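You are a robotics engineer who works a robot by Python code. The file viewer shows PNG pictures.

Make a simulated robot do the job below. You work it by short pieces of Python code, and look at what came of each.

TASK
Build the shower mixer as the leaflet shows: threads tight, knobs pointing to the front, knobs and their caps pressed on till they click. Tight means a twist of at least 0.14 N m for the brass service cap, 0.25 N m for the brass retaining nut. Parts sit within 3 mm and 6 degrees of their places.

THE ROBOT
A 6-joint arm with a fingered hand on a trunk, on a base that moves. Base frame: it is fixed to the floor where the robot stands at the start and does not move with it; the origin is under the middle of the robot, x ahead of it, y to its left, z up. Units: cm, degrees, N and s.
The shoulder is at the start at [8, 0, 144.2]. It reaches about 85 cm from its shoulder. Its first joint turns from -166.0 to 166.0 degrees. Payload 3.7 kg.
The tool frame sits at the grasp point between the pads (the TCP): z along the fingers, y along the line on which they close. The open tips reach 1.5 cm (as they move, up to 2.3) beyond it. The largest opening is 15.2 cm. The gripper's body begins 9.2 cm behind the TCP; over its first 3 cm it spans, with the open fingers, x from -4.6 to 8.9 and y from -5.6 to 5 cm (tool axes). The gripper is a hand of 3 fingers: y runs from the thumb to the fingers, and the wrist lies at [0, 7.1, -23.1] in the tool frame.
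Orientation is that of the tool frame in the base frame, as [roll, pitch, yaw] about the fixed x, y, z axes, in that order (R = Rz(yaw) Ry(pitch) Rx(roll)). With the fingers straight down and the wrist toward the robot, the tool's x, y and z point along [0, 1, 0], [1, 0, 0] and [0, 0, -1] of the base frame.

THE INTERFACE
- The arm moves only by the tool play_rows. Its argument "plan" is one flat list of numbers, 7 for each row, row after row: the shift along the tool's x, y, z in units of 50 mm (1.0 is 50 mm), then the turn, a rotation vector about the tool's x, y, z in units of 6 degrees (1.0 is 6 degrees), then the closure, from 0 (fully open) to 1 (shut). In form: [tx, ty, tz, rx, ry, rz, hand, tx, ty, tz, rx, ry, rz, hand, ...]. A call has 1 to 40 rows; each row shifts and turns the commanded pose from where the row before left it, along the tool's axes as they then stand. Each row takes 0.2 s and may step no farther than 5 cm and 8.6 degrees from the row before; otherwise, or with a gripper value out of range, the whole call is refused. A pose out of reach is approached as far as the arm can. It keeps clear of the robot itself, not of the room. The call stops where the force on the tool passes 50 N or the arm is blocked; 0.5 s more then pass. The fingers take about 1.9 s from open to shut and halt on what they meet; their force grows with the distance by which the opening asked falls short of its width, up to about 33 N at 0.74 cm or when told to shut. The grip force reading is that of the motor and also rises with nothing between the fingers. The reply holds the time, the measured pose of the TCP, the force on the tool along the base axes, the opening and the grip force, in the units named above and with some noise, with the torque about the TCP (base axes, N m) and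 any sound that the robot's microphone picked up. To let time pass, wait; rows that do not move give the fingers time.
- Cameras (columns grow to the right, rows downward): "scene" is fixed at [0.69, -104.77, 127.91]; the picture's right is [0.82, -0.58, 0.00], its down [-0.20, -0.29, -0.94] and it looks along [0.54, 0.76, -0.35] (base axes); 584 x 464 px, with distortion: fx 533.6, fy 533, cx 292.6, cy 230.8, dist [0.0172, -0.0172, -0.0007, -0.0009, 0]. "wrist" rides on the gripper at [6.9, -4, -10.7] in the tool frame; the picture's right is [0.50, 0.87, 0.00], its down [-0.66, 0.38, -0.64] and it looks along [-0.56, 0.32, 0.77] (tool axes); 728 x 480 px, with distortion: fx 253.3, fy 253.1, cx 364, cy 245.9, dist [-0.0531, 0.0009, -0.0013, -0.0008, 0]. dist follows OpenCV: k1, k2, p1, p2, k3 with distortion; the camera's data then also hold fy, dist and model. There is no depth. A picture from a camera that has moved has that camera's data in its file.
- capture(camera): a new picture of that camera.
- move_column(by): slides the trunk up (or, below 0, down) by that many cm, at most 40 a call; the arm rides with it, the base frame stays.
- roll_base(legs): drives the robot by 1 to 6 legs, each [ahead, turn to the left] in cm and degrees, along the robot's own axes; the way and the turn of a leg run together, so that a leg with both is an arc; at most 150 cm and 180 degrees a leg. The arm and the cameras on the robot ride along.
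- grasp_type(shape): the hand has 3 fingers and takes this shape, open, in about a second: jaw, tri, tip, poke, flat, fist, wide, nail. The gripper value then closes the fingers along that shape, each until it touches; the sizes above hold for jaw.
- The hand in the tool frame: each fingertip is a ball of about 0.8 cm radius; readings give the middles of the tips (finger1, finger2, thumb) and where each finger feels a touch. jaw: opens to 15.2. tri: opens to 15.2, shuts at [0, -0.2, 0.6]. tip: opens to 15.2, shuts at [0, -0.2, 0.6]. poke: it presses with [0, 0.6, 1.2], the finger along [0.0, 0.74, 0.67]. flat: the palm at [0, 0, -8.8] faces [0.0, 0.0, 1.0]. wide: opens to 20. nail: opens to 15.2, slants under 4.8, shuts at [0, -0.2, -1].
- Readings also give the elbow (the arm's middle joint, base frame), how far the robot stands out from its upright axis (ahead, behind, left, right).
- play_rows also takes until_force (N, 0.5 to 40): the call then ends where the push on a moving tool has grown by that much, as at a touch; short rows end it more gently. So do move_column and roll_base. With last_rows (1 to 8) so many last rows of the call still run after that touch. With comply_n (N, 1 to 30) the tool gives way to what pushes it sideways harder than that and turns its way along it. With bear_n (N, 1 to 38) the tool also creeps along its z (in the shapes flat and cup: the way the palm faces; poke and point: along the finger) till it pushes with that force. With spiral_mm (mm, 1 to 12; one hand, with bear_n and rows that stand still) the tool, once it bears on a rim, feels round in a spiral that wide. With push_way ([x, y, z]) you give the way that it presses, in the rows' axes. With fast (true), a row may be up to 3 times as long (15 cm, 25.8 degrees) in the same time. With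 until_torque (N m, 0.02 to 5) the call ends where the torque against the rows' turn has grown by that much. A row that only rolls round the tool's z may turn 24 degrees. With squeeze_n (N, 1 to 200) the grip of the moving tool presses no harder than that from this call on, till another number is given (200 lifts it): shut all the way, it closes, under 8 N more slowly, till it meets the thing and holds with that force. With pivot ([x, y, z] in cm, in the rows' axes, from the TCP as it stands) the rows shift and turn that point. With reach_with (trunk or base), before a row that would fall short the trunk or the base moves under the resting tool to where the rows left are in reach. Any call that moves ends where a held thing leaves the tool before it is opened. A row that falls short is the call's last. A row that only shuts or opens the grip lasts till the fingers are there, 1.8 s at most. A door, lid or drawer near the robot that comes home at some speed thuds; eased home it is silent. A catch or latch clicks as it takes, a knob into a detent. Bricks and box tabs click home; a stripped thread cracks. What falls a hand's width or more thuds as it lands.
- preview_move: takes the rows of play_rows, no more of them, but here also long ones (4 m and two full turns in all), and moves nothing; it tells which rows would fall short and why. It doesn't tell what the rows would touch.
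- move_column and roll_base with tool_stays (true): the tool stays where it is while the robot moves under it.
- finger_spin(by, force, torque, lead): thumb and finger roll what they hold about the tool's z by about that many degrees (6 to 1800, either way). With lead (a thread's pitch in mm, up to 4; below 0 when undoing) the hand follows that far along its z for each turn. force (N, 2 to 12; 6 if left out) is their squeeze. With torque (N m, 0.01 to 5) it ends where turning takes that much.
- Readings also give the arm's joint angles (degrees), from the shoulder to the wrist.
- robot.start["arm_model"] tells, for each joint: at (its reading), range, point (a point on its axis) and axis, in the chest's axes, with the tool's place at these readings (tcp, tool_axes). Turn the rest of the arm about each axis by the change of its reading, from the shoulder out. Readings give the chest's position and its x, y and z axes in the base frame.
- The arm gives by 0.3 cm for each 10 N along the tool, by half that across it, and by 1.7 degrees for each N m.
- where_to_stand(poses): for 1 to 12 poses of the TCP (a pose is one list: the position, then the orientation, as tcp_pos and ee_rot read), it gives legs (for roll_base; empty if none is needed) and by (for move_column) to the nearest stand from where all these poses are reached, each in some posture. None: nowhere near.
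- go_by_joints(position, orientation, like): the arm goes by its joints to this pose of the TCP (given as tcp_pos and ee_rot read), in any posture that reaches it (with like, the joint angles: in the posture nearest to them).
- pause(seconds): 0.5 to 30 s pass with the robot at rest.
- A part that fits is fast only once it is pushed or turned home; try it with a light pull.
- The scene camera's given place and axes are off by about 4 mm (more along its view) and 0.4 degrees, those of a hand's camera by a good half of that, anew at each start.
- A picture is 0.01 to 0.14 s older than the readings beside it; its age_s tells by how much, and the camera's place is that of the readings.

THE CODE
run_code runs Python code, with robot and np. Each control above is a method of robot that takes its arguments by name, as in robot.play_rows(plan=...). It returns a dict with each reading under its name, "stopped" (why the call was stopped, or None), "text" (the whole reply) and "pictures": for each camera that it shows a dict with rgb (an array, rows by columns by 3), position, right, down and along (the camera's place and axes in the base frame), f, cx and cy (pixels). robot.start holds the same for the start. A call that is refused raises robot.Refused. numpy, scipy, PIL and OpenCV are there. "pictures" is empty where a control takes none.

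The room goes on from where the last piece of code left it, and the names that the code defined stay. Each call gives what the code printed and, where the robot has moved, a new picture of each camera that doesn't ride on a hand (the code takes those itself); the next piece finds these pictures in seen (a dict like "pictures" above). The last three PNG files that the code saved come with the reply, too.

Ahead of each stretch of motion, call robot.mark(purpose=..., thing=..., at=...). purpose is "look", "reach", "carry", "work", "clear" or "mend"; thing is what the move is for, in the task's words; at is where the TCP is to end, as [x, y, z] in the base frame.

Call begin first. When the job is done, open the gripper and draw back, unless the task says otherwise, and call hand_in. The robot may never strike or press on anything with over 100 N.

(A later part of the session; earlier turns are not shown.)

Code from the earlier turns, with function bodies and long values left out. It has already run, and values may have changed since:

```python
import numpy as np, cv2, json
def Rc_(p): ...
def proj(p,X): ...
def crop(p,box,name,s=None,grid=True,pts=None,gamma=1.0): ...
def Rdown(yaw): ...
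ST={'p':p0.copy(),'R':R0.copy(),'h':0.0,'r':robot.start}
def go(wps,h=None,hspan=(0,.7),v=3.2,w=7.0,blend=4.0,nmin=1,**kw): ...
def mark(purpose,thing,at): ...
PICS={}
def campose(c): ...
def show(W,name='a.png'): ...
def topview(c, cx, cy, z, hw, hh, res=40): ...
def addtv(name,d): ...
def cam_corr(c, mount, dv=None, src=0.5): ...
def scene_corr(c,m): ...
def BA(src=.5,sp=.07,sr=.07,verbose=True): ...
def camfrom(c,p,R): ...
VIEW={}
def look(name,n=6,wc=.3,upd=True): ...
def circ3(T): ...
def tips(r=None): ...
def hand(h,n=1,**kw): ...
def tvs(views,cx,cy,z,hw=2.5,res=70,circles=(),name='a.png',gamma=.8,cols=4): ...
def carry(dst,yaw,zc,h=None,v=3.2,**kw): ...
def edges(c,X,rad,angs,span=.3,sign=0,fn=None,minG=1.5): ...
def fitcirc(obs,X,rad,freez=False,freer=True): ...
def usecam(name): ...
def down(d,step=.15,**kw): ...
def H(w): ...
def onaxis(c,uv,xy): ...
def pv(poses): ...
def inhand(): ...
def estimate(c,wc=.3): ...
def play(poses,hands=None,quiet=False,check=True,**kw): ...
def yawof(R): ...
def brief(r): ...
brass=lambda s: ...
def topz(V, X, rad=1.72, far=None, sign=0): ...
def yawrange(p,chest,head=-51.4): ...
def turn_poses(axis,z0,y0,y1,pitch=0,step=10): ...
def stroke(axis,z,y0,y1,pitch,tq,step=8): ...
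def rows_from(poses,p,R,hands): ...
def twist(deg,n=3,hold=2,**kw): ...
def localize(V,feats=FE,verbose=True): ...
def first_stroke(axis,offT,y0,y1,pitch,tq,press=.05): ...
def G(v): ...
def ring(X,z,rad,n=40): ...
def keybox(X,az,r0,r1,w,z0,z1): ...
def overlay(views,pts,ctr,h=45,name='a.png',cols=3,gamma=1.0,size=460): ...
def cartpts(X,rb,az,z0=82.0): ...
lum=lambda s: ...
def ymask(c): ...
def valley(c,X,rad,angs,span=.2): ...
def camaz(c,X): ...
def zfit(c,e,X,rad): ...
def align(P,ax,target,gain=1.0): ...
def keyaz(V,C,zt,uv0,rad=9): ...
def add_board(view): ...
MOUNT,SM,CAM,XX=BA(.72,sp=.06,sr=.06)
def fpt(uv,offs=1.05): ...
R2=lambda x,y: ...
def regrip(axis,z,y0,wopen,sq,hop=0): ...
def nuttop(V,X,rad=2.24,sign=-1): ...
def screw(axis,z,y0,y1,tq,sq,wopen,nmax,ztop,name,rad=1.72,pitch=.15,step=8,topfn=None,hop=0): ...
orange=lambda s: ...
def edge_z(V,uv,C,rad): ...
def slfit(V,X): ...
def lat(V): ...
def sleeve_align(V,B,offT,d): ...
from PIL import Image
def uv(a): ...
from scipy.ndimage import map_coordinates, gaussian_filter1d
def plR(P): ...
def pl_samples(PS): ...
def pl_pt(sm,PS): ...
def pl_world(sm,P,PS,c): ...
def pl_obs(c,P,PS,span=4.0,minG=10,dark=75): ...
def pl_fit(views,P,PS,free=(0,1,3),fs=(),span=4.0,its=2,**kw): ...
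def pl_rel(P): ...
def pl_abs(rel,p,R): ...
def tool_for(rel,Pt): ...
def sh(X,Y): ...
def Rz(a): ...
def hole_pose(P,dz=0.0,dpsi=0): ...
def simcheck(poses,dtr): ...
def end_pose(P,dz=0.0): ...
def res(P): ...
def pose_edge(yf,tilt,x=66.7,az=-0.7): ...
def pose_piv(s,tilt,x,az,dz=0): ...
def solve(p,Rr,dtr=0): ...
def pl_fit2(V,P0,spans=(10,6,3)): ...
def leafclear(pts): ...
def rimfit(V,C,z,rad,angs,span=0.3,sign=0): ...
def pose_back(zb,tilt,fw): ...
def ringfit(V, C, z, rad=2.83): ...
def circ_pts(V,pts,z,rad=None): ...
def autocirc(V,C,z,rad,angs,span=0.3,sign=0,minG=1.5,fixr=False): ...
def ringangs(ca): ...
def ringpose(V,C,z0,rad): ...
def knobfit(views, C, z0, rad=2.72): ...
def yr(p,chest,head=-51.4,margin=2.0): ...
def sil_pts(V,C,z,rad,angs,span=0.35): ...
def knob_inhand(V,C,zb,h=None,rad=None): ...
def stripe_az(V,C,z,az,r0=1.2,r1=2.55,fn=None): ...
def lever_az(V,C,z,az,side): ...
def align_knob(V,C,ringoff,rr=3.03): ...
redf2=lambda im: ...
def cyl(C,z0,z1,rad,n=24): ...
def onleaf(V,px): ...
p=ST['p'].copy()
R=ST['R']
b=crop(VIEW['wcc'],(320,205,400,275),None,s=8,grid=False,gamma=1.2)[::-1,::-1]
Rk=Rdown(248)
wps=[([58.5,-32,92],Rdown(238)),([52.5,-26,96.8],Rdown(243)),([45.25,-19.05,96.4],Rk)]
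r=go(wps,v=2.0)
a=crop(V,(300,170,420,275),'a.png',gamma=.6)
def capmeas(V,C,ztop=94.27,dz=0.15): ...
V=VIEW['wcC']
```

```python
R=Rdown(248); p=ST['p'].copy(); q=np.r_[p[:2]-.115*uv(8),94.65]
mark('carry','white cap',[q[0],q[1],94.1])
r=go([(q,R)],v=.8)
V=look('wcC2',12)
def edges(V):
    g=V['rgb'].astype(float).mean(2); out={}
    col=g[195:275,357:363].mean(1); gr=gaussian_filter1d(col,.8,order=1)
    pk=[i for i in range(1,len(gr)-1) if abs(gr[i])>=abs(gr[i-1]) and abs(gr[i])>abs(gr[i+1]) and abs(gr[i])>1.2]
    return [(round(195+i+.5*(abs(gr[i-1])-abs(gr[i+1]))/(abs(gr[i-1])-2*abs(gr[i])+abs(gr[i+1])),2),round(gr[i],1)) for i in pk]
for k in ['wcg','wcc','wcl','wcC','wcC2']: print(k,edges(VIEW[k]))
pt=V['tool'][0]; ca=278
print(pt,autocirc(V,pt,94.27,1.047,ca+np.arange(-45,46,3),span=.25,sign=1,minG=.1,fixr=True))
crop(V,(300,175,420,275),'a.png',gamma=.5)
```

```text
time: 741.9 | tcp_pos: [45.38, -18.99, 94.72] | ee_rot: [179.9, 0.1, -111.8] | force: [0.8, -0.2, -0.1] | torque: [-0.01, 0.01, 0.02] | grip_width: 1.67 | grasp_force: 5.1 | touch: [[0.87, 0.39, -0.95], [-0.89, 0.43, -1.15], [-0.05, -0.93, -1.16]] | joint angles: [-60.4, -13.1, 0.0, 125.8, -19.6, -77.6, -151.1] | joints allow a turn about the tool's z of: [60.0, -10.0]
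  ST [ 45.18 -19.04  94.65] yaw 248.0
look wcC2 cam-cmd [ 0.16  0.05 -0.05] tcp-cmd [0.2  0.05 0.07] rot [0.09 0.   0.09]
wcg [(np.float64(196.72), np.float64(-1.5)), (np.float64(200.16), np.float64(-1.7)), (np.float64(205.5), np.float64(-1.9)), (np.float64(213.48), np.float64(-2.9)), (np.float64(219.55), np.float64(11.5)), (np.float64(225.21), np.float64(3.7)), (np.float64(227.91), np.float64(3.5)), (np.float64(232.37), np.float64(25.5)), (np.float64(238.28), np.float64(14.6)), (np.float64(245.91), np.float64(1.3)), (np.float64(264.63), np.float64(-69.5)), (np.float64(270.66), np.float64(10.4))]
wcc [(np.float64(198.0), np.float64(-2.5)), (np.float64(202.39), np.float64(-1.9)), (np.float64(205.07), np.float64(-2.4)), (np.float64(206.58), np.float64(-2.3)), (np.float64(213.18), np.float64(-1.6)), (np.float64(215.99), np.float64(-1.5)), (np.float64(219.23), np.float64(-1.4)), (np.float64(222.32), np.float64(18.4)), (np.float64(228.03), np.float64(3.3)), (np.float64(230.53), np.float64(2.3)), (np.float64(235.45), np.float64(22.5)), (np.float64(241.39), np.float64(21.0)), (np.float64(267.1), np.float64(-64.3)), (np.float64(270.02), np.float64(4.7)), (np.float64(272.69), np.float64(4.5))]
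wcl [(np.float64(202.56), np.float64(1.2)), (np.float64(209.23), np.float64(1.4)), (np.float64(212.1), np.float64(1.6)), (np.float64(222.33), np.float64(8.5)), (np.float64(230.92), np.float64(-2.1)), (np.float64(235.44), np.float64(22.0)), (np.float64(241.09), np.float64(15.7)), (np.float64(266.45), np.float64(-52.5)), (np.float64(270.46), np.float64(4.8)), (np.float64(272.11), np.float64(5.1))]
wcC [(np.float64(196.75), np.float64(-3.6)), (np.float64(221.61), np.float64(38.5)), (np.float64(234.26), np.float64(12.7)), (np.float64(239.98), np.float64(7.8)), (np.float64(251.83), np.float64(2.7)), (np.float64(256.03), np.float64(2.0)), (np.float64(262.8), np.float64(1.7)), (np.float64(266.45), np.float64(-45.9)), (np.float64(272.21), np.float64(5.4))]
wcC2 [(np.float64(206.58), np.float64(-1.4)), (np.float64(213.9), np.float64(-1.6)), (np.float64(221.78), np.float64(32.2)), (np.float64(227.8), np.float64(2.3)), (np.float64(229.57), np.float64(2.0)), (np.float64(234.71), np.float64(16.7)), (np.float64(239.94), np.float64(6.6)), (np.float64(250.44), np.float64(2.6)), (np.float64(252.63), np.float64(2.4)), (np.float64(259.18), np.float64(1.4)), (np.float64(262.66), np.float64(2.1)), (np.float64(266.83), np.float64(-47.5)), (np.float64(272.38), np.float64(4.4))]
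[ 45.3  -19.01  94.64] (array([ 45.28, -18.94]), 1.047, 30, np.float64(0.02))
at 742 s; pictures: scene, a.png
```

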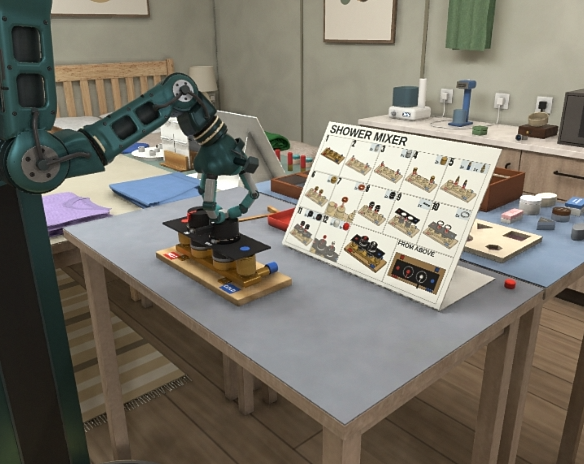

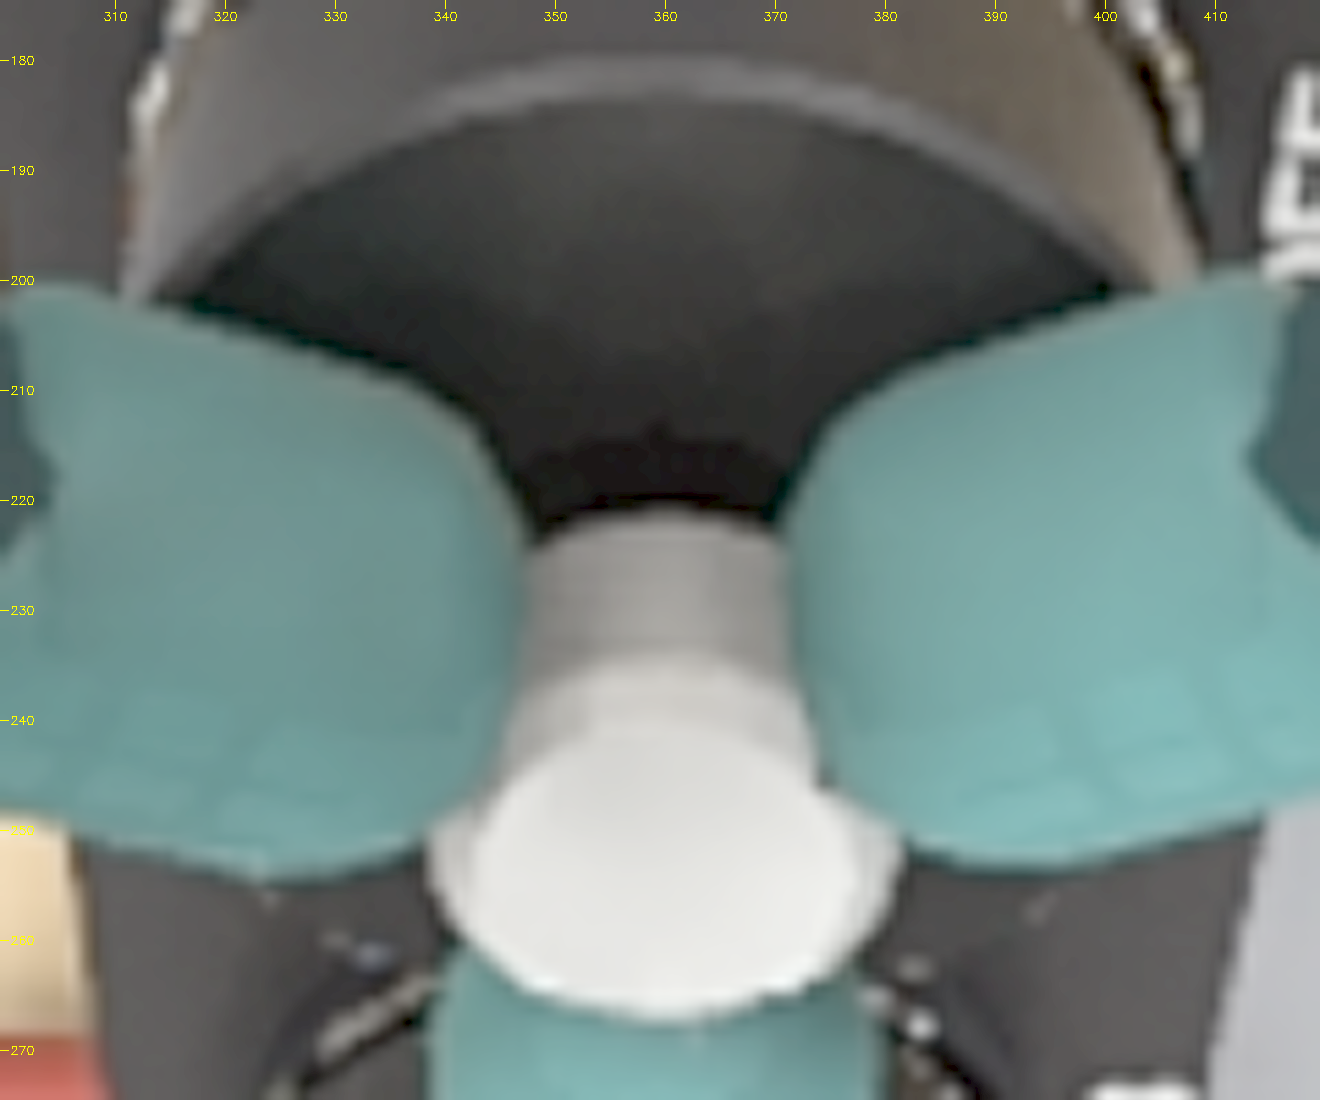

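```python
R=ST['R']; p=ST['p'].copy()
zs=np.arange(p[2]-.2,93.6,-.1)
r=play([(np.r_[p[:2],z],R) for z in zs],until_force=1.5)
V=look('wcC3',12,upd=False); print(edges(V),r['fingertips'],campose(PICS['wcC3'])[0])
def outer(V):
    g=V['rgb'].astype(float).mean(2); col=g[172:200,355:365].mean(1); gr=gaussian_filter1d(col,.8,order=1); i=np.argmin(gr)
    return 172+i+.5*(gr[i-1]-gr[i+1])/(gr[i-1]-2*gr[i]+gr[i+1])
print(outer(VIEW['wcC2']),outer(V))
crop(V,(300,175,420,275),'a.png',gamma=.5)
```

```text
time: 743.6 | tcp_pos: [45.22, -19.0, 94.33] | ee_rot: [179.9, 0.1, -111.8] | force: [-0.2, -0.1, 0.5] | torque: [0.0, 0.01, 0.0] | grip_width: 1.66 | grasp_force: 4.6 | touch: [[0.85, 0.53, -1.04], [-0.86, 0.49, -1.02], [0.05, -0.94, -1.03]] | joint angles: [-60.5, -13.3, 0.0, 124.8, -19.7, -76.5, -150.6] | joints allow a turn about the tool's z of: [60.0, -10.0] | stopped in row 6: the force on the tool changed by as much as was asked; the commanded pose now lies on the row's line, as far along as the tool got
  ST [ 45.3  -19.01  94.18] yaw 248.1
look wcC3 cam-cmd [-0.08  0.04 -0.06] tcp-cmd [-0.08  0.01  0.15] rot [-0.    0.01  0.02]
[(np.float64(207.91), np.float64(-1.2)), (np.float64(219.22), np.float64(-2.9)), (np.float64(221.98), np.float64(31.4)), (np.float64(228.2), np.float64(3.7)), (np.float64(235.12), np.float64(17.5)), (np.float64(240.81), np.float64(10.7)), (np.float64(251.87), np.float64(2.6)), (np.float64(258.26), np.float64(1.6)), (np.float64(266.95), np.float64(-52.2)), (np.float64(270.48), np.float64(4.2)), (np.float64(272.54), np.float64(4.5))] [[1.4, 0.8, -0.99], [-1.4, 0.76, -1.05], [0.1, -1.44, -1.06]] [ 45.22 -18.96  94.12]
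183.22481911918177 188.54503073653055
at 744 s; pictures: scene, a.png
```

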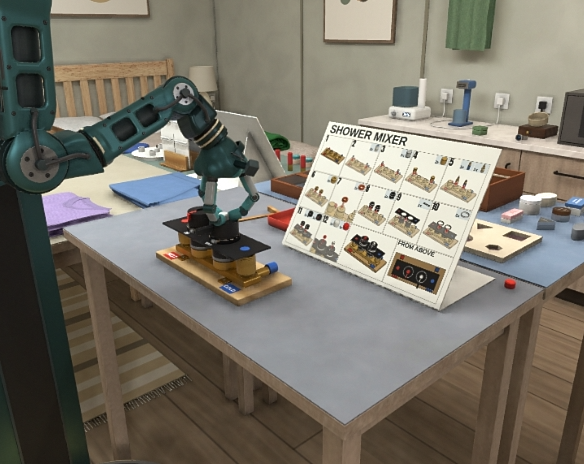

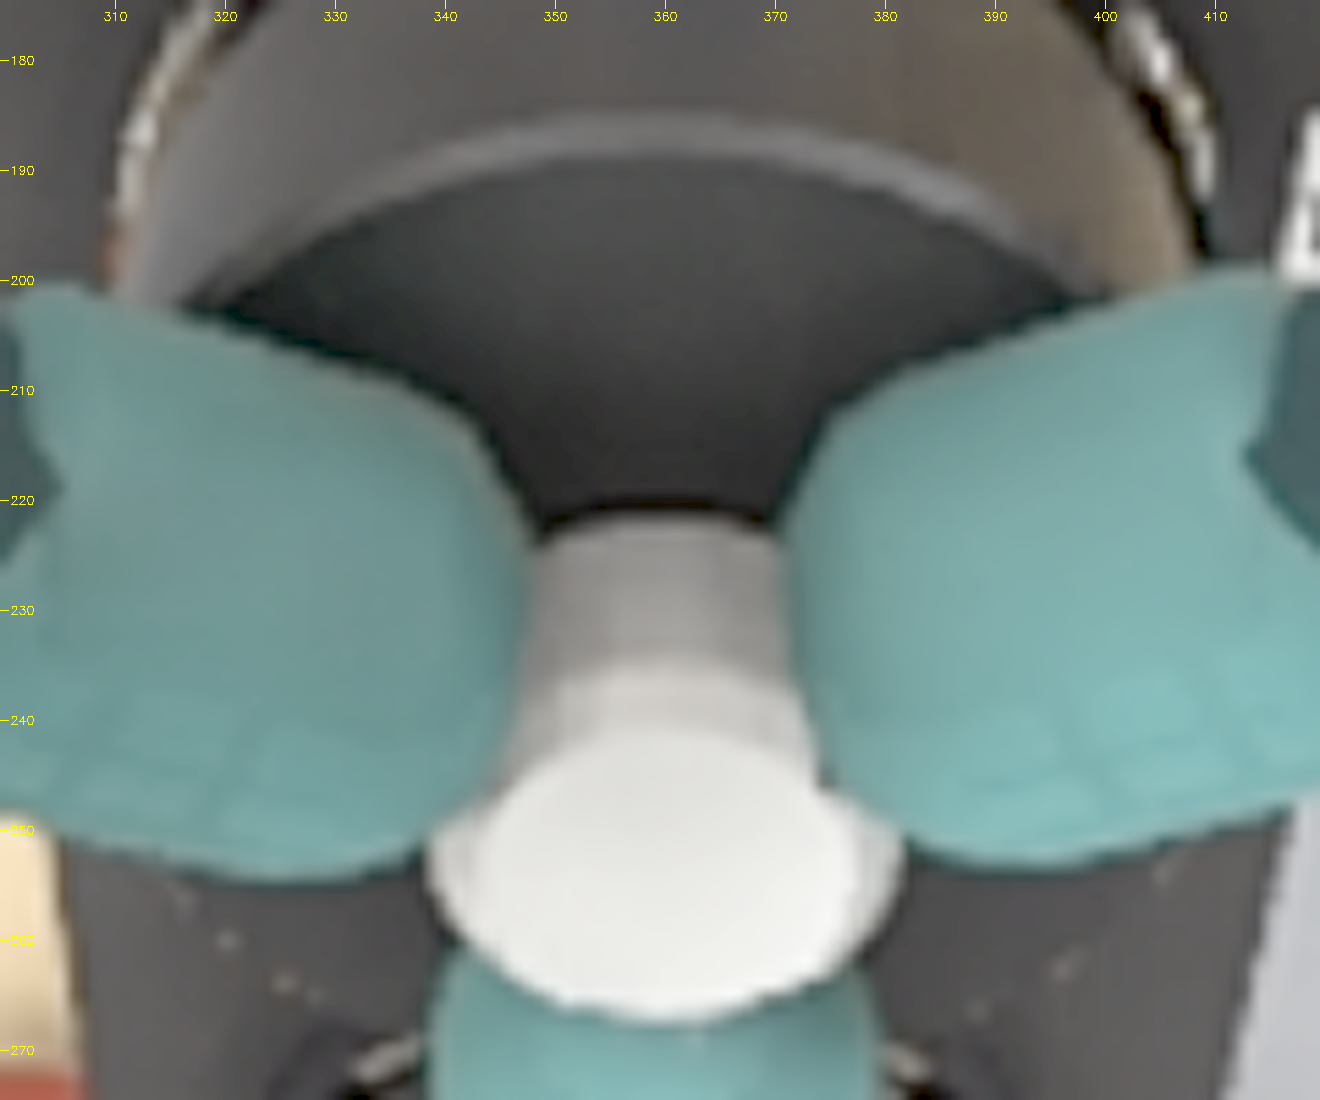

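```python
R=ST['R']; p=ST['p'].copy()
r=play([(p+[0,0,-.12],R),(p+[0,0,-.24],R),(p+[0,0,-.24],R),(p+[0,0,-.24],R)])
V=look('wcC4',12,upd=False); print(edges(V),r['fingertips'],campose(PICS['wcC4'])[0],outer(V))
crop(V,(300,175,420,275),'a.png',gamma=.5)
```

```text
time: 744.9 | tcp_pos: [45.2, -18.99, 94.19] | ee_rot: [-180.0, 0.1, -111.8] | force: [-0.4, -0.7, 4.1] | mean force: [-0.41, 0.02, 3.77] | torque: [-0.04, 0.05, 0.0] | grip_width: 1.75 | grasp_force: 4.9 | touch: [[1.05, 0.53, -0.8], [-0.91, 0.47, -0.99], [0.01, -1.14, -0.78]] | joint angles: [-60.5, -13.3, 0.0, 124.6, -19.8, -76.2, -150.5] | joints allow a turn about the tool's z of: [60.0, -10.0]
  ST [ 45.3  -19.01  93.94] yaw 248.1
look wcC4 cam-cmd [-0.03 -0.07  0.15] tcp-cmd [-0.1   0.02  0.25] rot [ 0.06 -0.11  0.04]
[(np.float64(222.69), np.float64(28.0)), (np.float64(228.29), np.float64(1.5)), (np.float64(229.97), np.float64(1.8)), (np.float64(235.71), np.float64(20.1)), (np.float64(241.2), np.float64(6.8)), (np.float64(252.83), np.float64(3.0)), (np.float64(258.09), np.float64(1.8)), (np.float64(263.92), np.float64(2.2)), (np.float64(267.48), np.float64(-47.9)), (np.float64(271.49), np.float64(4.6)), (np.float64(272.57), np.float64(4.8))] [[1.46, 0.82, -1.04], [-1.4, 0.84, -1.16], [0.1, -1.44, -1.06]] [ 45.27 -19.08  94.09] 188.98349790795473
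at 745 s; pictures: scene, a.png
```

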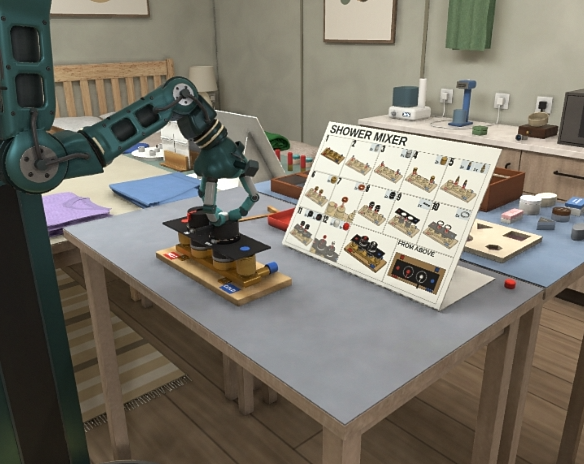

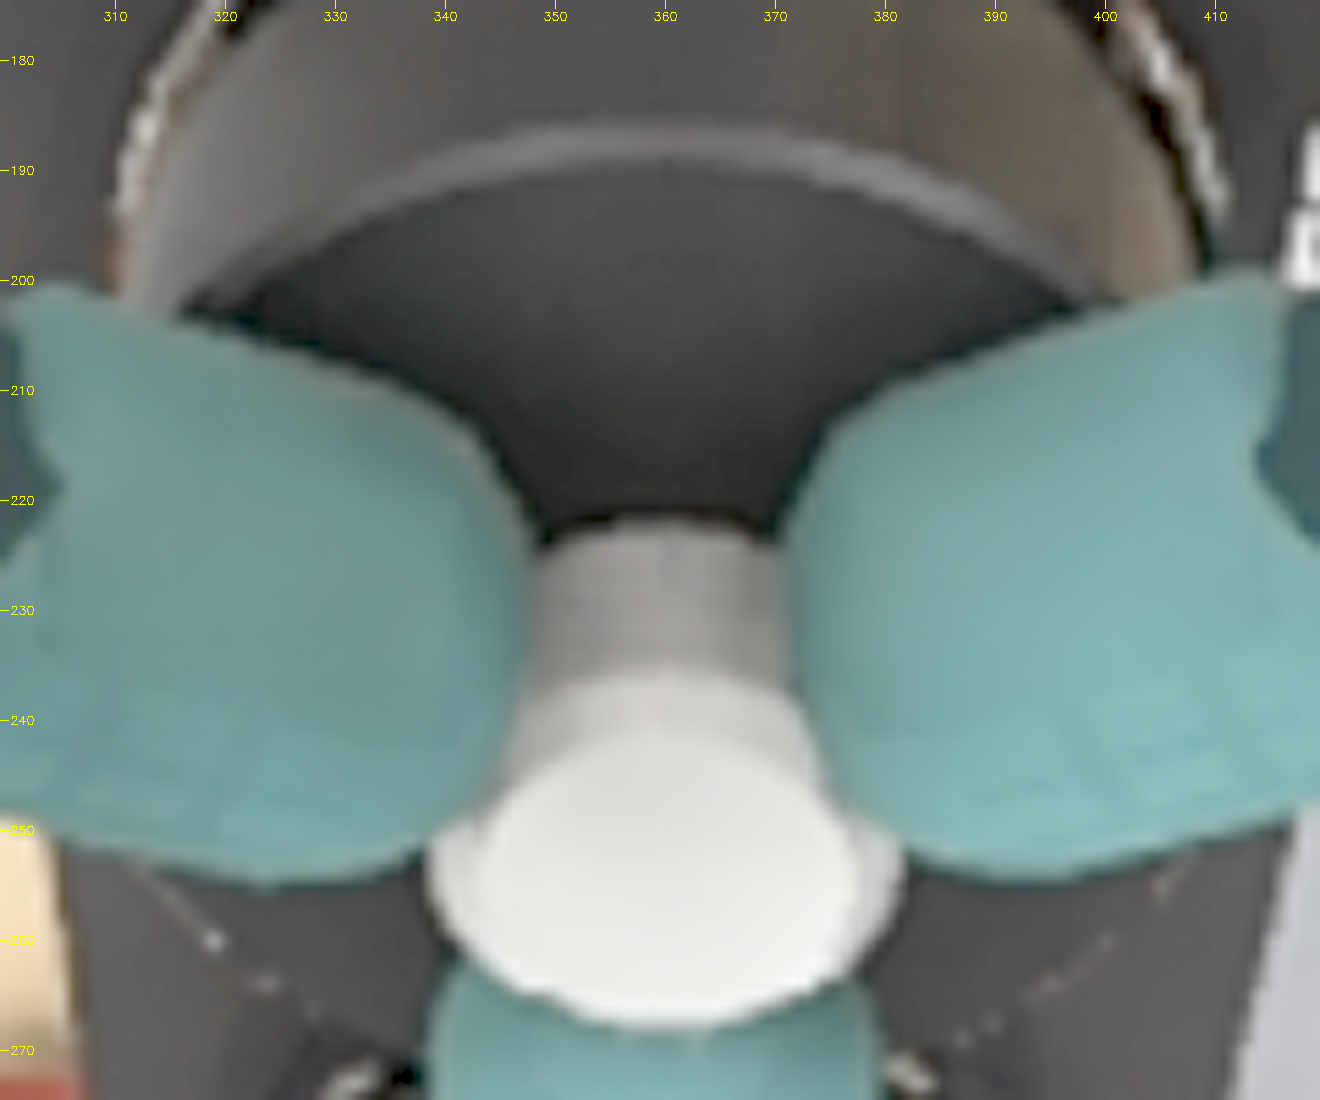

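```python
V=look('wcC5',40,upd=False)
def enh(V,box,lo=0,hi=25,s=16):
    x0,y0,x1,y1=box; g=V['rgb'][y0:y1,x0:x1].astype(float).mean(2)
    return cv2.resize(np.clip((g-lo)/(hi-lo)*255,0,255).astype(np.uint8),None,fx=s,fy=s,interpolation=cv2.INTER_NEAREST)
Image.fromarray(np.hstack([enh(VIEW[k],(344,205,376,232),s=14) for k in ['wcC2','wcC3','wcC5']])).save('a.png')
for k in ['wcC2','wcC3','wcC5']:
    g=VIEW[k]['rgb'].astype(float).mean(2); print(k,g[210:226,356:364].mean(1).round(1))
# outer flat-top radius from the clear views
for k in ['wcC','wcC2','kH5','kH6']:
    Vv=VIEW[k]; ca=yawof(Vv['tool'][1])+30; C=(45.2,-19.0) if k.startswith('wc') else (44.43,-11.07)
    rec=autocirc(Vv,C,94.27,1.047,ca+np.arange(-60,61,4),span=.25,sign=1,minG=.1,fixr=True)
    s=np.arange(2.3,2.95,.01); rs=[]
    for a in ca+np.arange(-20,21,4):
        px=proj(Vv,np.c_[rec[0]+np.outer(s,uv(a)),np.full(len(s),94.27)]); pr=map_coordinates(Vv['rgb'].astype(float).mean(2),[px[:,1],px[:,0]],order=1); rs.append(s[np.argmax(gaussian_filter1d(pr,3,order=1,mode='nearest'))])
    print(k,rec,np.median(rs))
```

```text
look wcC5 cam-cmd [-0.03 -0.07  0.15] tcp-cmd [-0.1   0.02  0.25] rot [ 0.06 -0.11  0.04]
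wcC2 [ 7.5  7.1  6.8  6.3  5.   2.5  2.6  2.8  2.5  2.3  1.2 17.8 55.4 91.7 91.3 95.1]
wcC3 [13.7 12.7 11.9 11.5 10.9  9.9 10.3  9.8 10.   9.4  2.   8.  42.8 79.7 80.3 84.8]
wcC5 [14.7 13.7 12.8 12.4 11.8 10.8 10.   9.5  9.3  9.3  7.9  5.7 25.3 57.6 88.1 90.9]
wcC (array([ 45.1 , -18.95]), 1.047, 31, np.float64(0.011)) 2.6999999999999913
wcC2 (array([ 45.28, -18.94]), 1.047, 30, np.float64(0.022)) 2.709999999999991
kH5 (array([ 44.41, -11.03]), 1.047, 31, np.float64(0.011)) 2.7299999999999907
kH6 (array([ 44.45, -11.11]), 1.047, 31, np.float64(0.01)) 2.709999999999991
at 745 s; pictures: a.png
```

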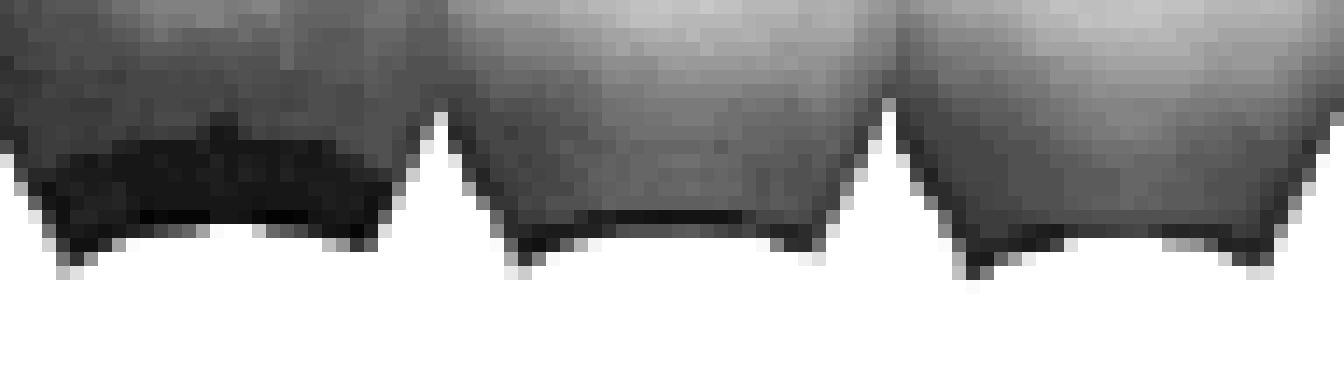

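```python
R=ST['R']; p=ST['p']+np.r_[.035*uv(278),.15]
r=play([(p,R)]*4,[H(1.2),H(2.7),H(2.7),H(2.7)])
V=look('wcC6',16,upd=False); print(edges(V),r['fingertips'],campose(PICS['wcC6'])[0],outer(V))
crop(V,(300,175,420,285),'a.png',gamma=.55)
```

```text
time: 746.7 | tcp_pos: [45.24, -19.03, 94.23] | ee_rot: [179.9, 0.1, -111.8] | force: [-0.3, -0.2, 0.6] | mean force: [0.05, 0.1, 0.32] | torque: [0.0, -0.03, 0.01] | grip_width: 2.58 | grasp_force: 0.1 | joint angles: [-60.3, -13.2, 0.0, 124.7, -19.7, -76.4, -150.7] | joints allow a turn about the tool's z of: [60.0, -10.0]
  ST [ 45.31 -19.04  94.09] yaw 248.1
look wcC6 cam-cmd [ 0.01 -0.07  0.04] tcp-cmd [-0.07  0.01  0.14] rot [ 0.07 -0.05  0.04]
[(np.float64(216.67), np.float64(-1.5)), (np.float64(220.53), np.float64(20.5)), (np.float64(226.46), np.float64(4.0)), (np.float64(232.13), np.float64(20.3)), (np.float64(237.91), np.float64(12.1)), (np.float64(248.37), np.float64(2.0)), (np.float64(250.72), np.float64(2.0)), (np.float64(254.23), np.float64(2.0)), (np.float64(259.84), np.float64(1.9)), (np.float64(263.4), np.float64(-65.8)), (np.float64(269.81), np.float64(10.5))] [[1.86, 1.03, -1.06], [-1.8, 0.96, -1.08], [-0.06, -2.03, -1.1]] [ 45.31 -19.11  94.13] 189.43236990075937
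at 747 s; pictures: scene, a.png
```

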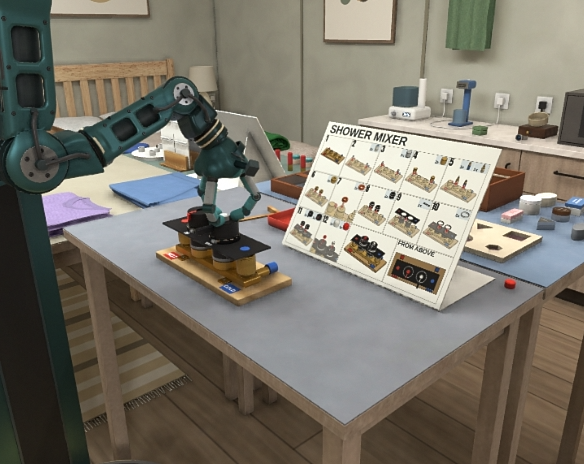

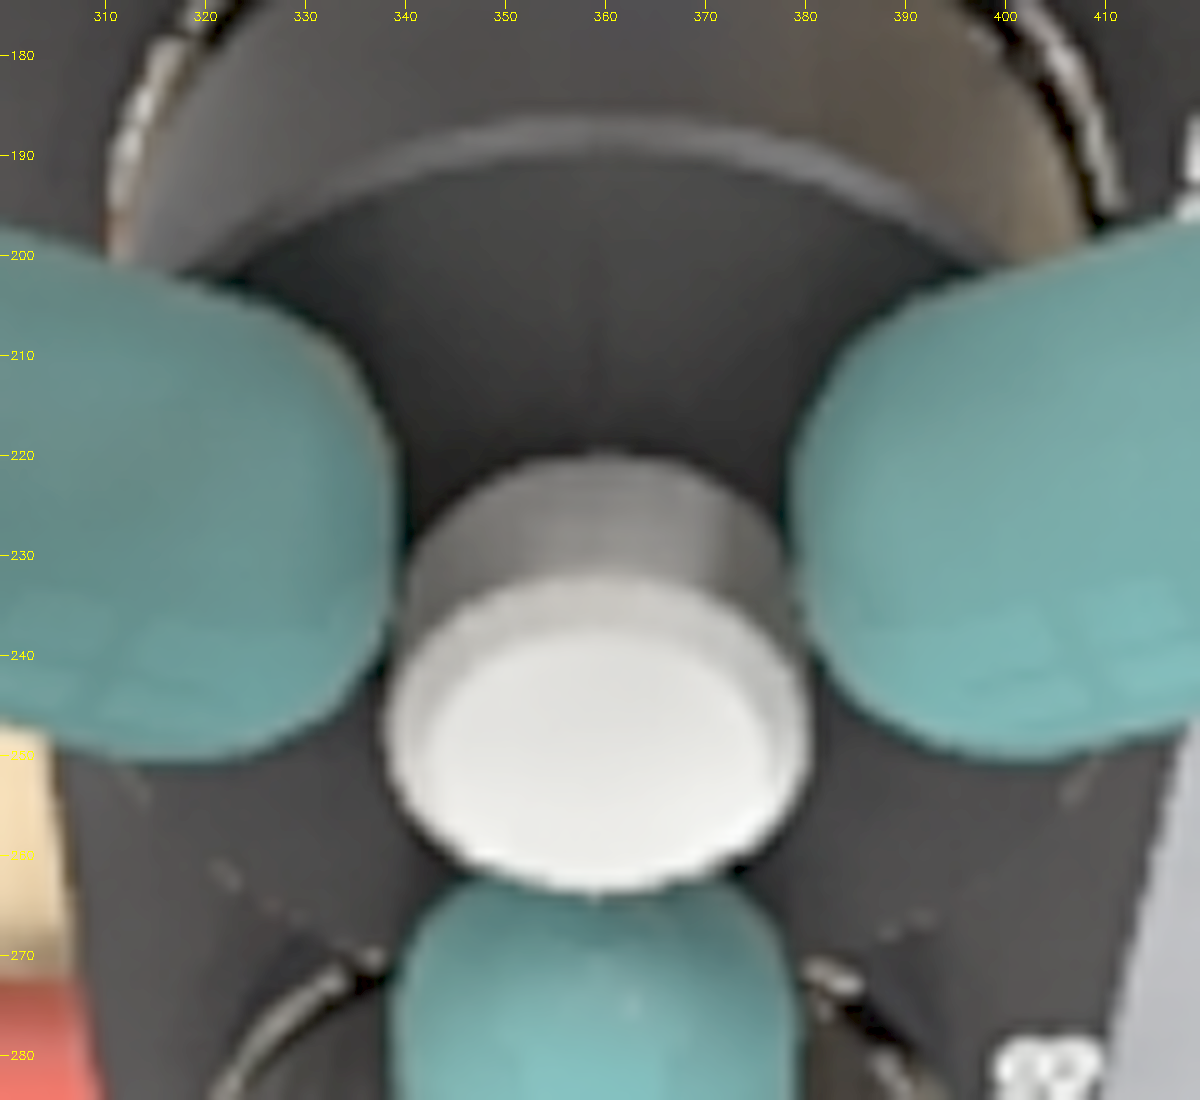

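```python
R=ST['R']; p=ST['p'].copy()
mark('work','white cap: press till it clicks',[p[0],p[1],94.7])
poses=[(np.r_[p[:2],z],R) for z in (94.6,95.3,95.7,95.75,95.75,95.75)]
r=play(poses,[H(2.7),H(2.7),H(2.7),H(1.8),1,1],squeeze_n=20)
print(r['fingertips'])
V=look('wcC7',8,upd=False); crop(V,(300,175,420,285),'a.png',gamma=.55)
```

```text
time: 749.8 | tcp_pos: [45.36, -19.05, 95.84] | ee_rot: [179.9, 0.1, -111.8] | force: [-0.5, 0.7, 0.5] | mean force: [-0.31, -0.04, -0.15] | torque: [0.01, 0.01, -0.02] | grip_width: 0.0 | grasp_force: 19.9 | joint angles: [-60.4, -12.5, 0.0, 127.6, -19.4, -79.9, -152.0] | joints allow a turn about the tool's z of: [60.0, -10.0]
  ST [ 45.31 -19.04  95.75] yaw 248.1
[[0.65, 0.3, -0.89], [-0.6, 0.33, -1.0], [-0.03, -0.58, -0.98]]
look wcC7 cam-cmd [-0.11 -0.2  -0.17] tcp-cmd [ 0.05 -0.01  0.09] rot [0.01 0.01 0.05]
at 750 s; pictures: scene, a.png
```

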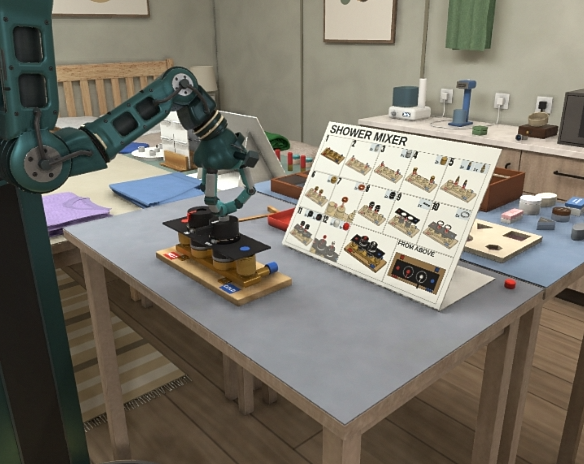

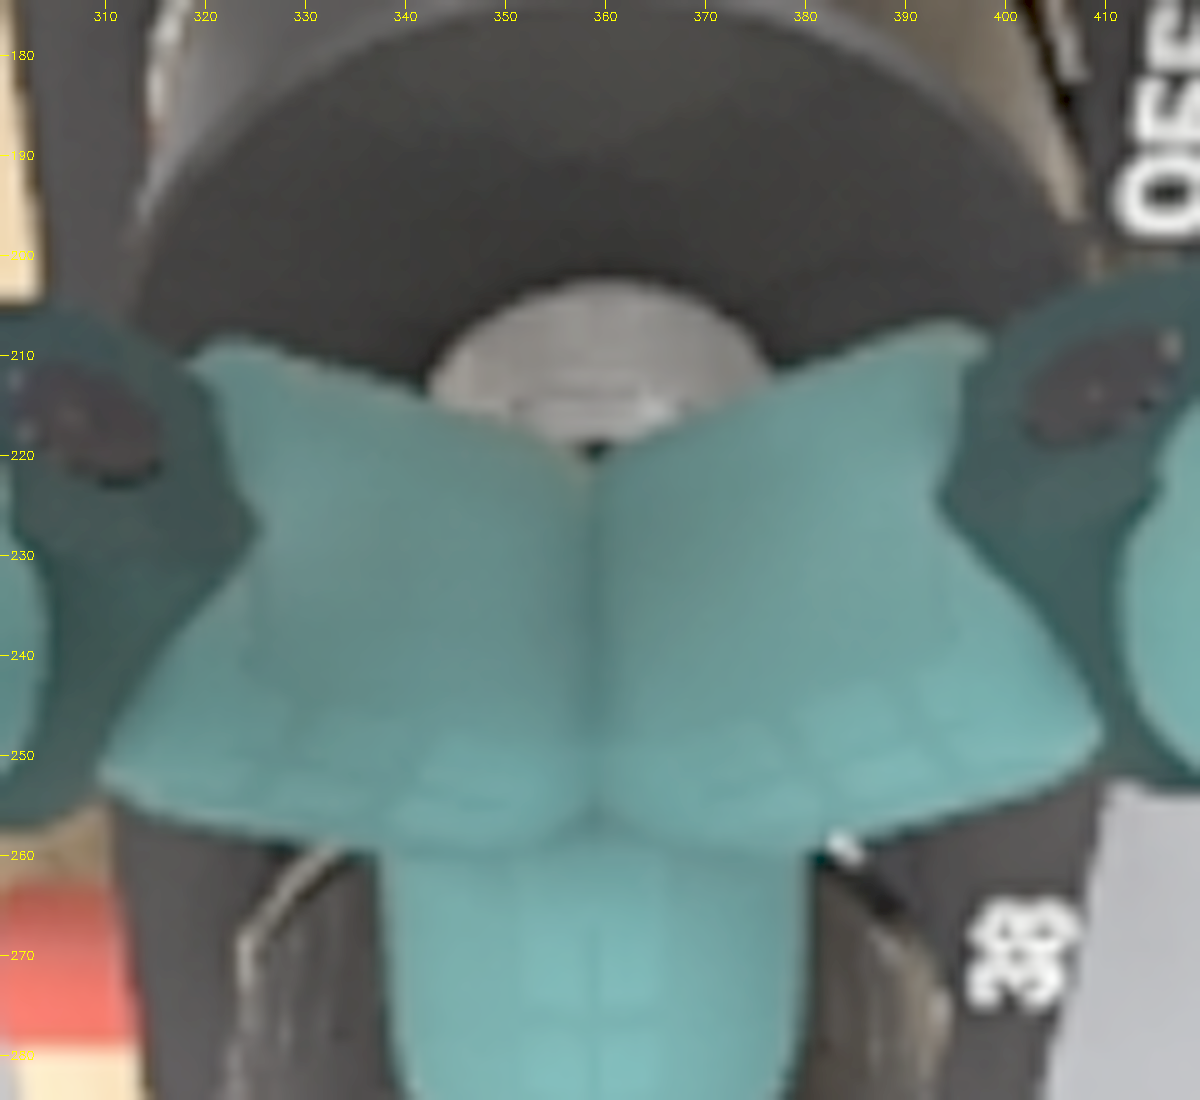

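```python
R=ST['R']; p=ST['p'].copy()
zs=np.arange(95.5,93.7,-.15)
r=play([(np.r_[p[:2],z],R) for z in zs],until_force=16)
print(r.get('heard'),r['fingertips'])
V=look('wcC8',8,upd=False); crop(V,(300,175,420,285),'a.png',gamma=.55)
```

```text
time: 752.4 | tcp_pos: [45.43, -19.01, 95.12] | ee_rot: [-179.5, 0.4, -111.9] | force: [1.5, 0.4, 2.5] | torque: [0.01, 0.01, 0.02] | grip_width: 0.0 | grasp_force: 20.0 | joint angles: [-60.2, -13.0, 0.0, 126.5, -19.5, -77.8, -151.3] | joints allow a turn about the tool's z of: [60.0, -10.0] | heard: snap | stopped in row 11: the force on the tool changed by as much as was asked; the commanded pose now lies on the row's line, as far along as the tool got
  ST [ 45.31 -19.04  94.99] yaw 248.1
snap [[0.65, 0.3, -0.89], [-0.6, 0.33, -1.0], [-0.03, -0.58, -0.98]]
look wcC8 cam-cmd [-0.02  0.   -0.05] tcp-cmd [0.12 0.03 0.13] rot [ 0.07 -0.43  0.02]
at 752 s; pictures: scene, a.png
```

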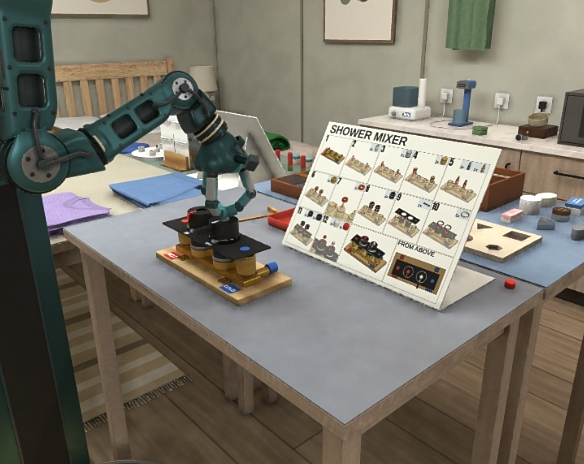

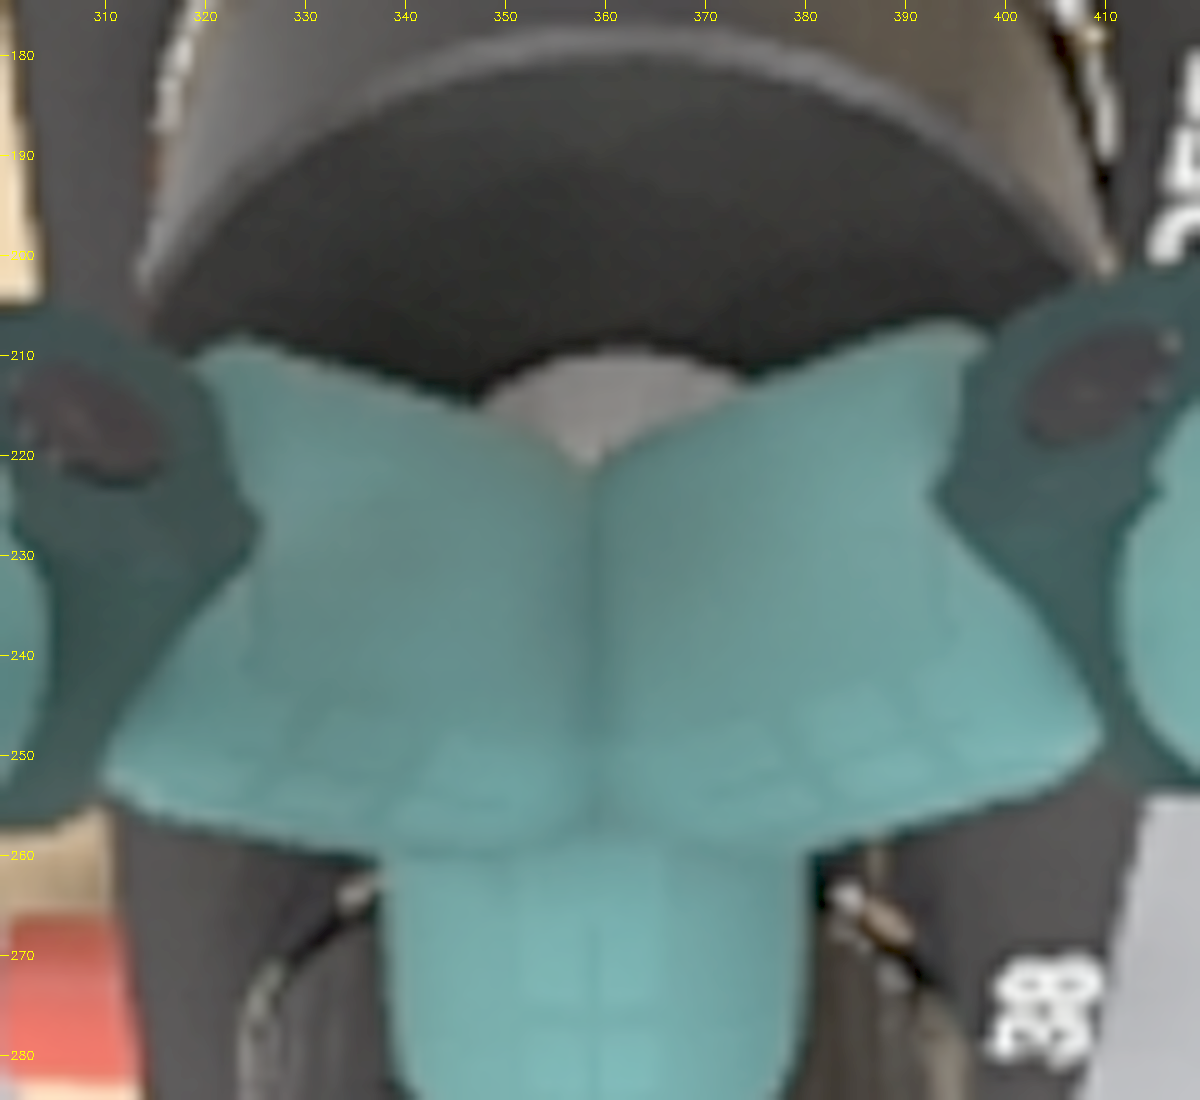

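```python
ims=[np.asarray(Image.fromarray(G(v)['rgb'][::-1,::-1])) for v in ['kh','kc2','r1h','r2h']]
Image.fromarray(np.vstack([np.hstack(ims[:2]),np.hstack(ims[2:])])).save('a.png')
print(robot.start['text'])
print(robot.start['arm_model'])
for k in VIEW:
    V=VIEW[k]
    if V['f']<300:
        al=np.array(V['along']); az=np.degrees(np.arctan2(al[1],al[0]))%360
        if az>200 or az<20: print(k,np.round(V['position']),round(az),end='; ')
```

```text
time: 0.0
tcp_pos: [18.72, -46.33, 98.82]
ee_rot: [180.0, 0.1, 90.0]
force: [-0.4, 0.9, -0.3]
torque: [-0.03, 0.01, -0.02]
grip_width: 15.19
grasp_force: 0.1
shape: jaw
fingertips: [[7.29, 4.19, 0.61], [-7.29, 4.17, 0.57], [0.0, -8.45, 0.54]]
joint angles: [69.1, 36.9, 0.0, 66.8, -41.0, -113.8, -82.8]
elbow: [16.32, -21.74, 118.87]
trunk travel left (down, up): [-80.3, 3.7]
robot x, y, heading: [0.07, 0.41, 0.1]
stands out: [31.2, 26.8, 30.4, 54.8]
chest position: [-0.09, -0.02, 144.31]
chest axes: [[1.0, 0.0, 0.0], [0.0, 1.0, 0.0002], [0.0, -0.0002, 1.0]]
{'at': [69.06, 36.85, 0.0, 66.79, -40.99, -113.83, -82.8], 'range': [[-164.0, 164.0], [-66.0, 124.0], [0.0, 0.0], [2.0, 147.0], [-164.0, 164.0], [-115.0, 55.0], [-172.0, 172.0]], 'point': [[8.0, 0.02, 9.83], [8.0, 0.02, 0.01], [10.2, -5.71, -8.19], [16.32, -21.72, -25.2], [19.52, -30.09, -26.63], [25.7, -46.24, -22.43], [21.2, -46.24, -27.79]], 'axis': [[0.0, -0.0002, -1.0], [-0.934, -0.3574, 0.0001], [0.0, 0.0, 0.0], [-0.934, -0.3574, 0.0001], [0.3473, -0.9076, 0.236], [-0.7602, -0.1251, 0.6375], [-0.6426, 0.0001, -0.7662]], 'slides': [False, False, False, False, False, False, False], 'tcp': [18.64, -46.24, -45.49], 'tool_axes': [[0.0002, 1.0, -0.0001], [1.0, -0.0002, 0.0003], [0.0003, -0.0001, -1.0]]}
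k1C4 [ 38. -27.  99.] 12; k1C5 [ 38. -27.  99.] 13; k1C6 [ 38. -27.  99.] 13; wg [41.  4. 98.] 12; wc [41.  4. 98.] 12; n1C3 [ 38. -21. 100.] 17; n1C4 [ 38. -21. 100.] 18; kh [ 47. -39.  97.] 346; kg2 [ 47. -34.  94.] 313; kc2 [ 48. -34.  94.] 313;
at 752 s; pictures: a.png
```

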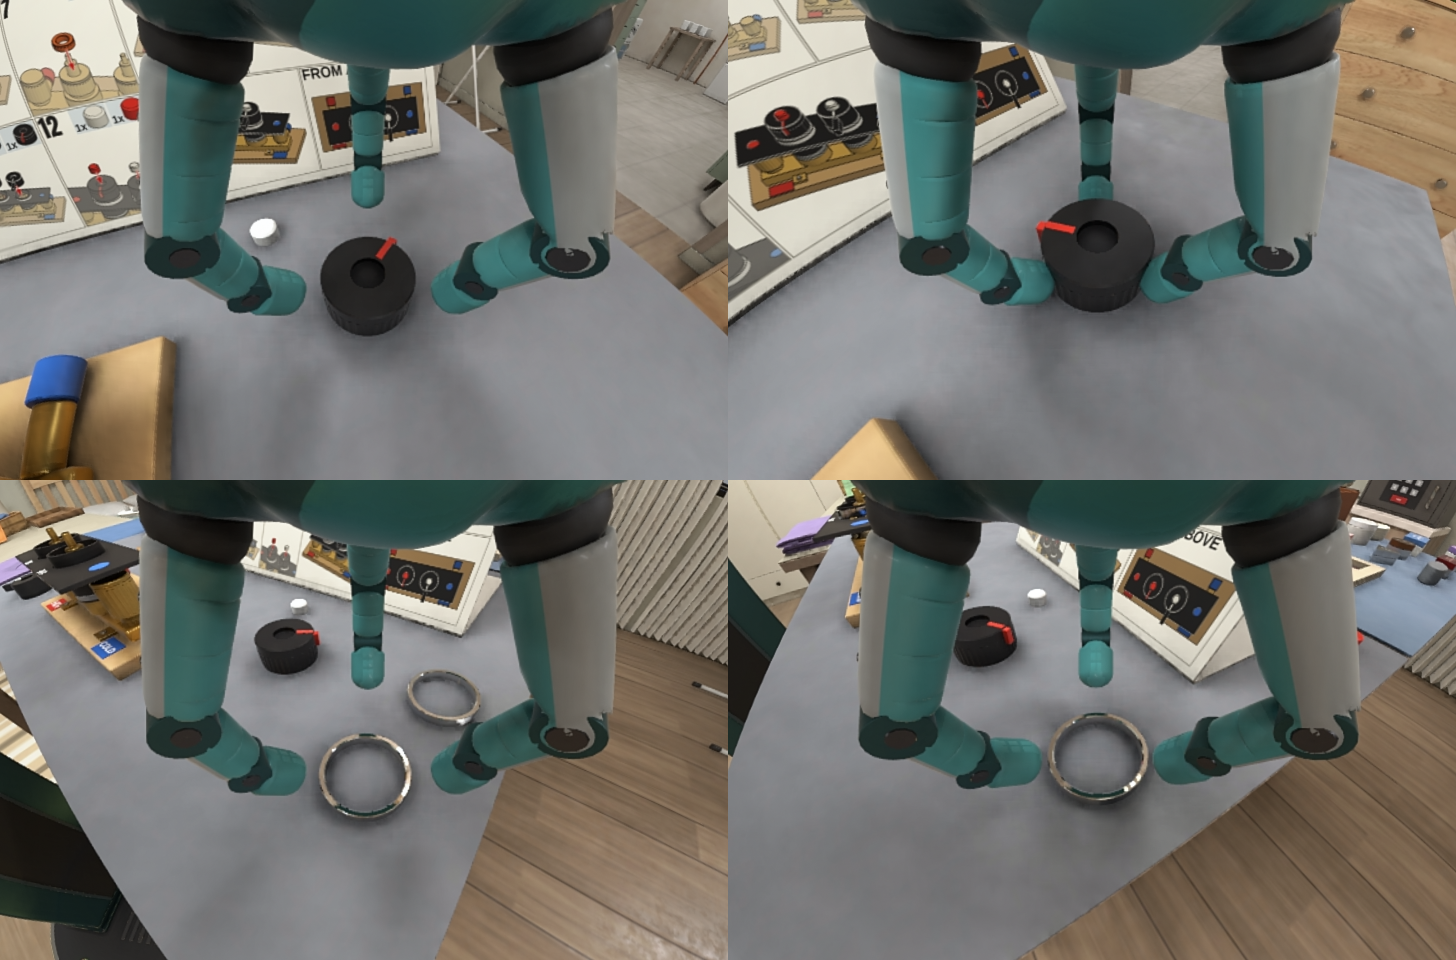

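```python
for k in CAM:
    V=CAM[k]; al=np.array(V['along']); print(k,np.round(V['position']),round(np.degrees(np.arctan2(al[1],al[0]))%360),round(al[2],2),end='; ')
print()
def floormap(V,cx=60,cy=-110,hw=130,res=2.5,z=0):
    n=int(2*hw*res); xs=cx+hw-(np.arange(n)+.5)/res; ys=cy+hw-(np.arange(n)+.5)/res
    X=np.stack([np.repeat(xs,n),np.tile(ys,n),np.full(n*n,z)],1)
    c=(X-np.array(V['position']))@Rc_(V).T; ok=(c[:,2]>1)&(np.hypot(c[:,0],c[:,1])/np.maximum(c[:,2],1e-3)<2.3)
    q=proj(V,X).astype(np.float32); q[~ok]=-10
    im=cv2.remap(V['rgb'],q[:,0].reshape(n,n),q[:,1].reshape(n,n),cv2.INTER_LINEAR); im=np.ascontiguousarray(im)
    P=lambda x,y:(int((cy+hw-y)*res),int((cx+hw-x)*res))
    for x in range(-100,250,50):
        cv2.line(im,P(x,cy+hw),P(x,cy-hw),(0,255,255),1); cv2.putText(im,'x%d'%x,P(x+1,cy+hw-1),0,.4,(0,255,255),1)
    for y in range(-250,100,50):
        cv2.line(im,P(cx+hw,y),P(cx-hw,y),(0,255,255),1); cv2.putText(im,'y%d'%y,P(cx+hw-6,y-1),0,.4,(0,255,255),1)
    cv2.polylines(im,[np.array([P(36.8,-64.9),P(92,-58.5),P(81,34),P(26,28)])],True,(255,0,255),1)
    return im
ims=[floormap(G(v)) for v in ['kh','kc2','r1h','r2h']]
Image.fromarray(np.vstack([np.hstack(ims[:2]),np.hstack(ims[2:])])).save('a.png')
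show(G('kh'),'b.png'); show(G('kc2'),'c.png')
```

```text
bC [ 39. -23. 105.] 34 -0.77; base1 [ 25. -53. 106.] 319 -0.77; bh [ 57. -46. 103.] 39 -0.76; body1 [ 38. -15. 106.] 10 -0.77; cv2g [ 33. -61.  95.] 22 -0.76; cv2h [ 33. -61.  99.] 23 -0.76; cvC [ 42. -33. 101.] 66 -0.77; cvH [ 44. -12. 101.] 96 -0.77; f1H [ 44. -13. 101.] 95 -0.77; f2C [ 43. -33. 101.] 65 -0.76; k1C [ 42. -33. 103.] 65 -0.77; k1C4 [ 38. -27.  99.] 12 -0.77; k1C6 [ 38. -27.  99.] 13 -0.77; k1h [ 36. -52. 103.] 33 -0.77; k2H2 [ 38. -10. 100.] 40 -0.77; k2g [37. -4. 95.] 112 -0.76; leaf [ 49. -32. 106.] 7 -0.21; start [ 15. -39. 109.] 300 -0.77; wH3 [ 46. -19. 101.] 101 -0.76; S [   0. -105.  128.] 55 -0.35;
at 752 s; pictures: a.png, b.png, c.png
```

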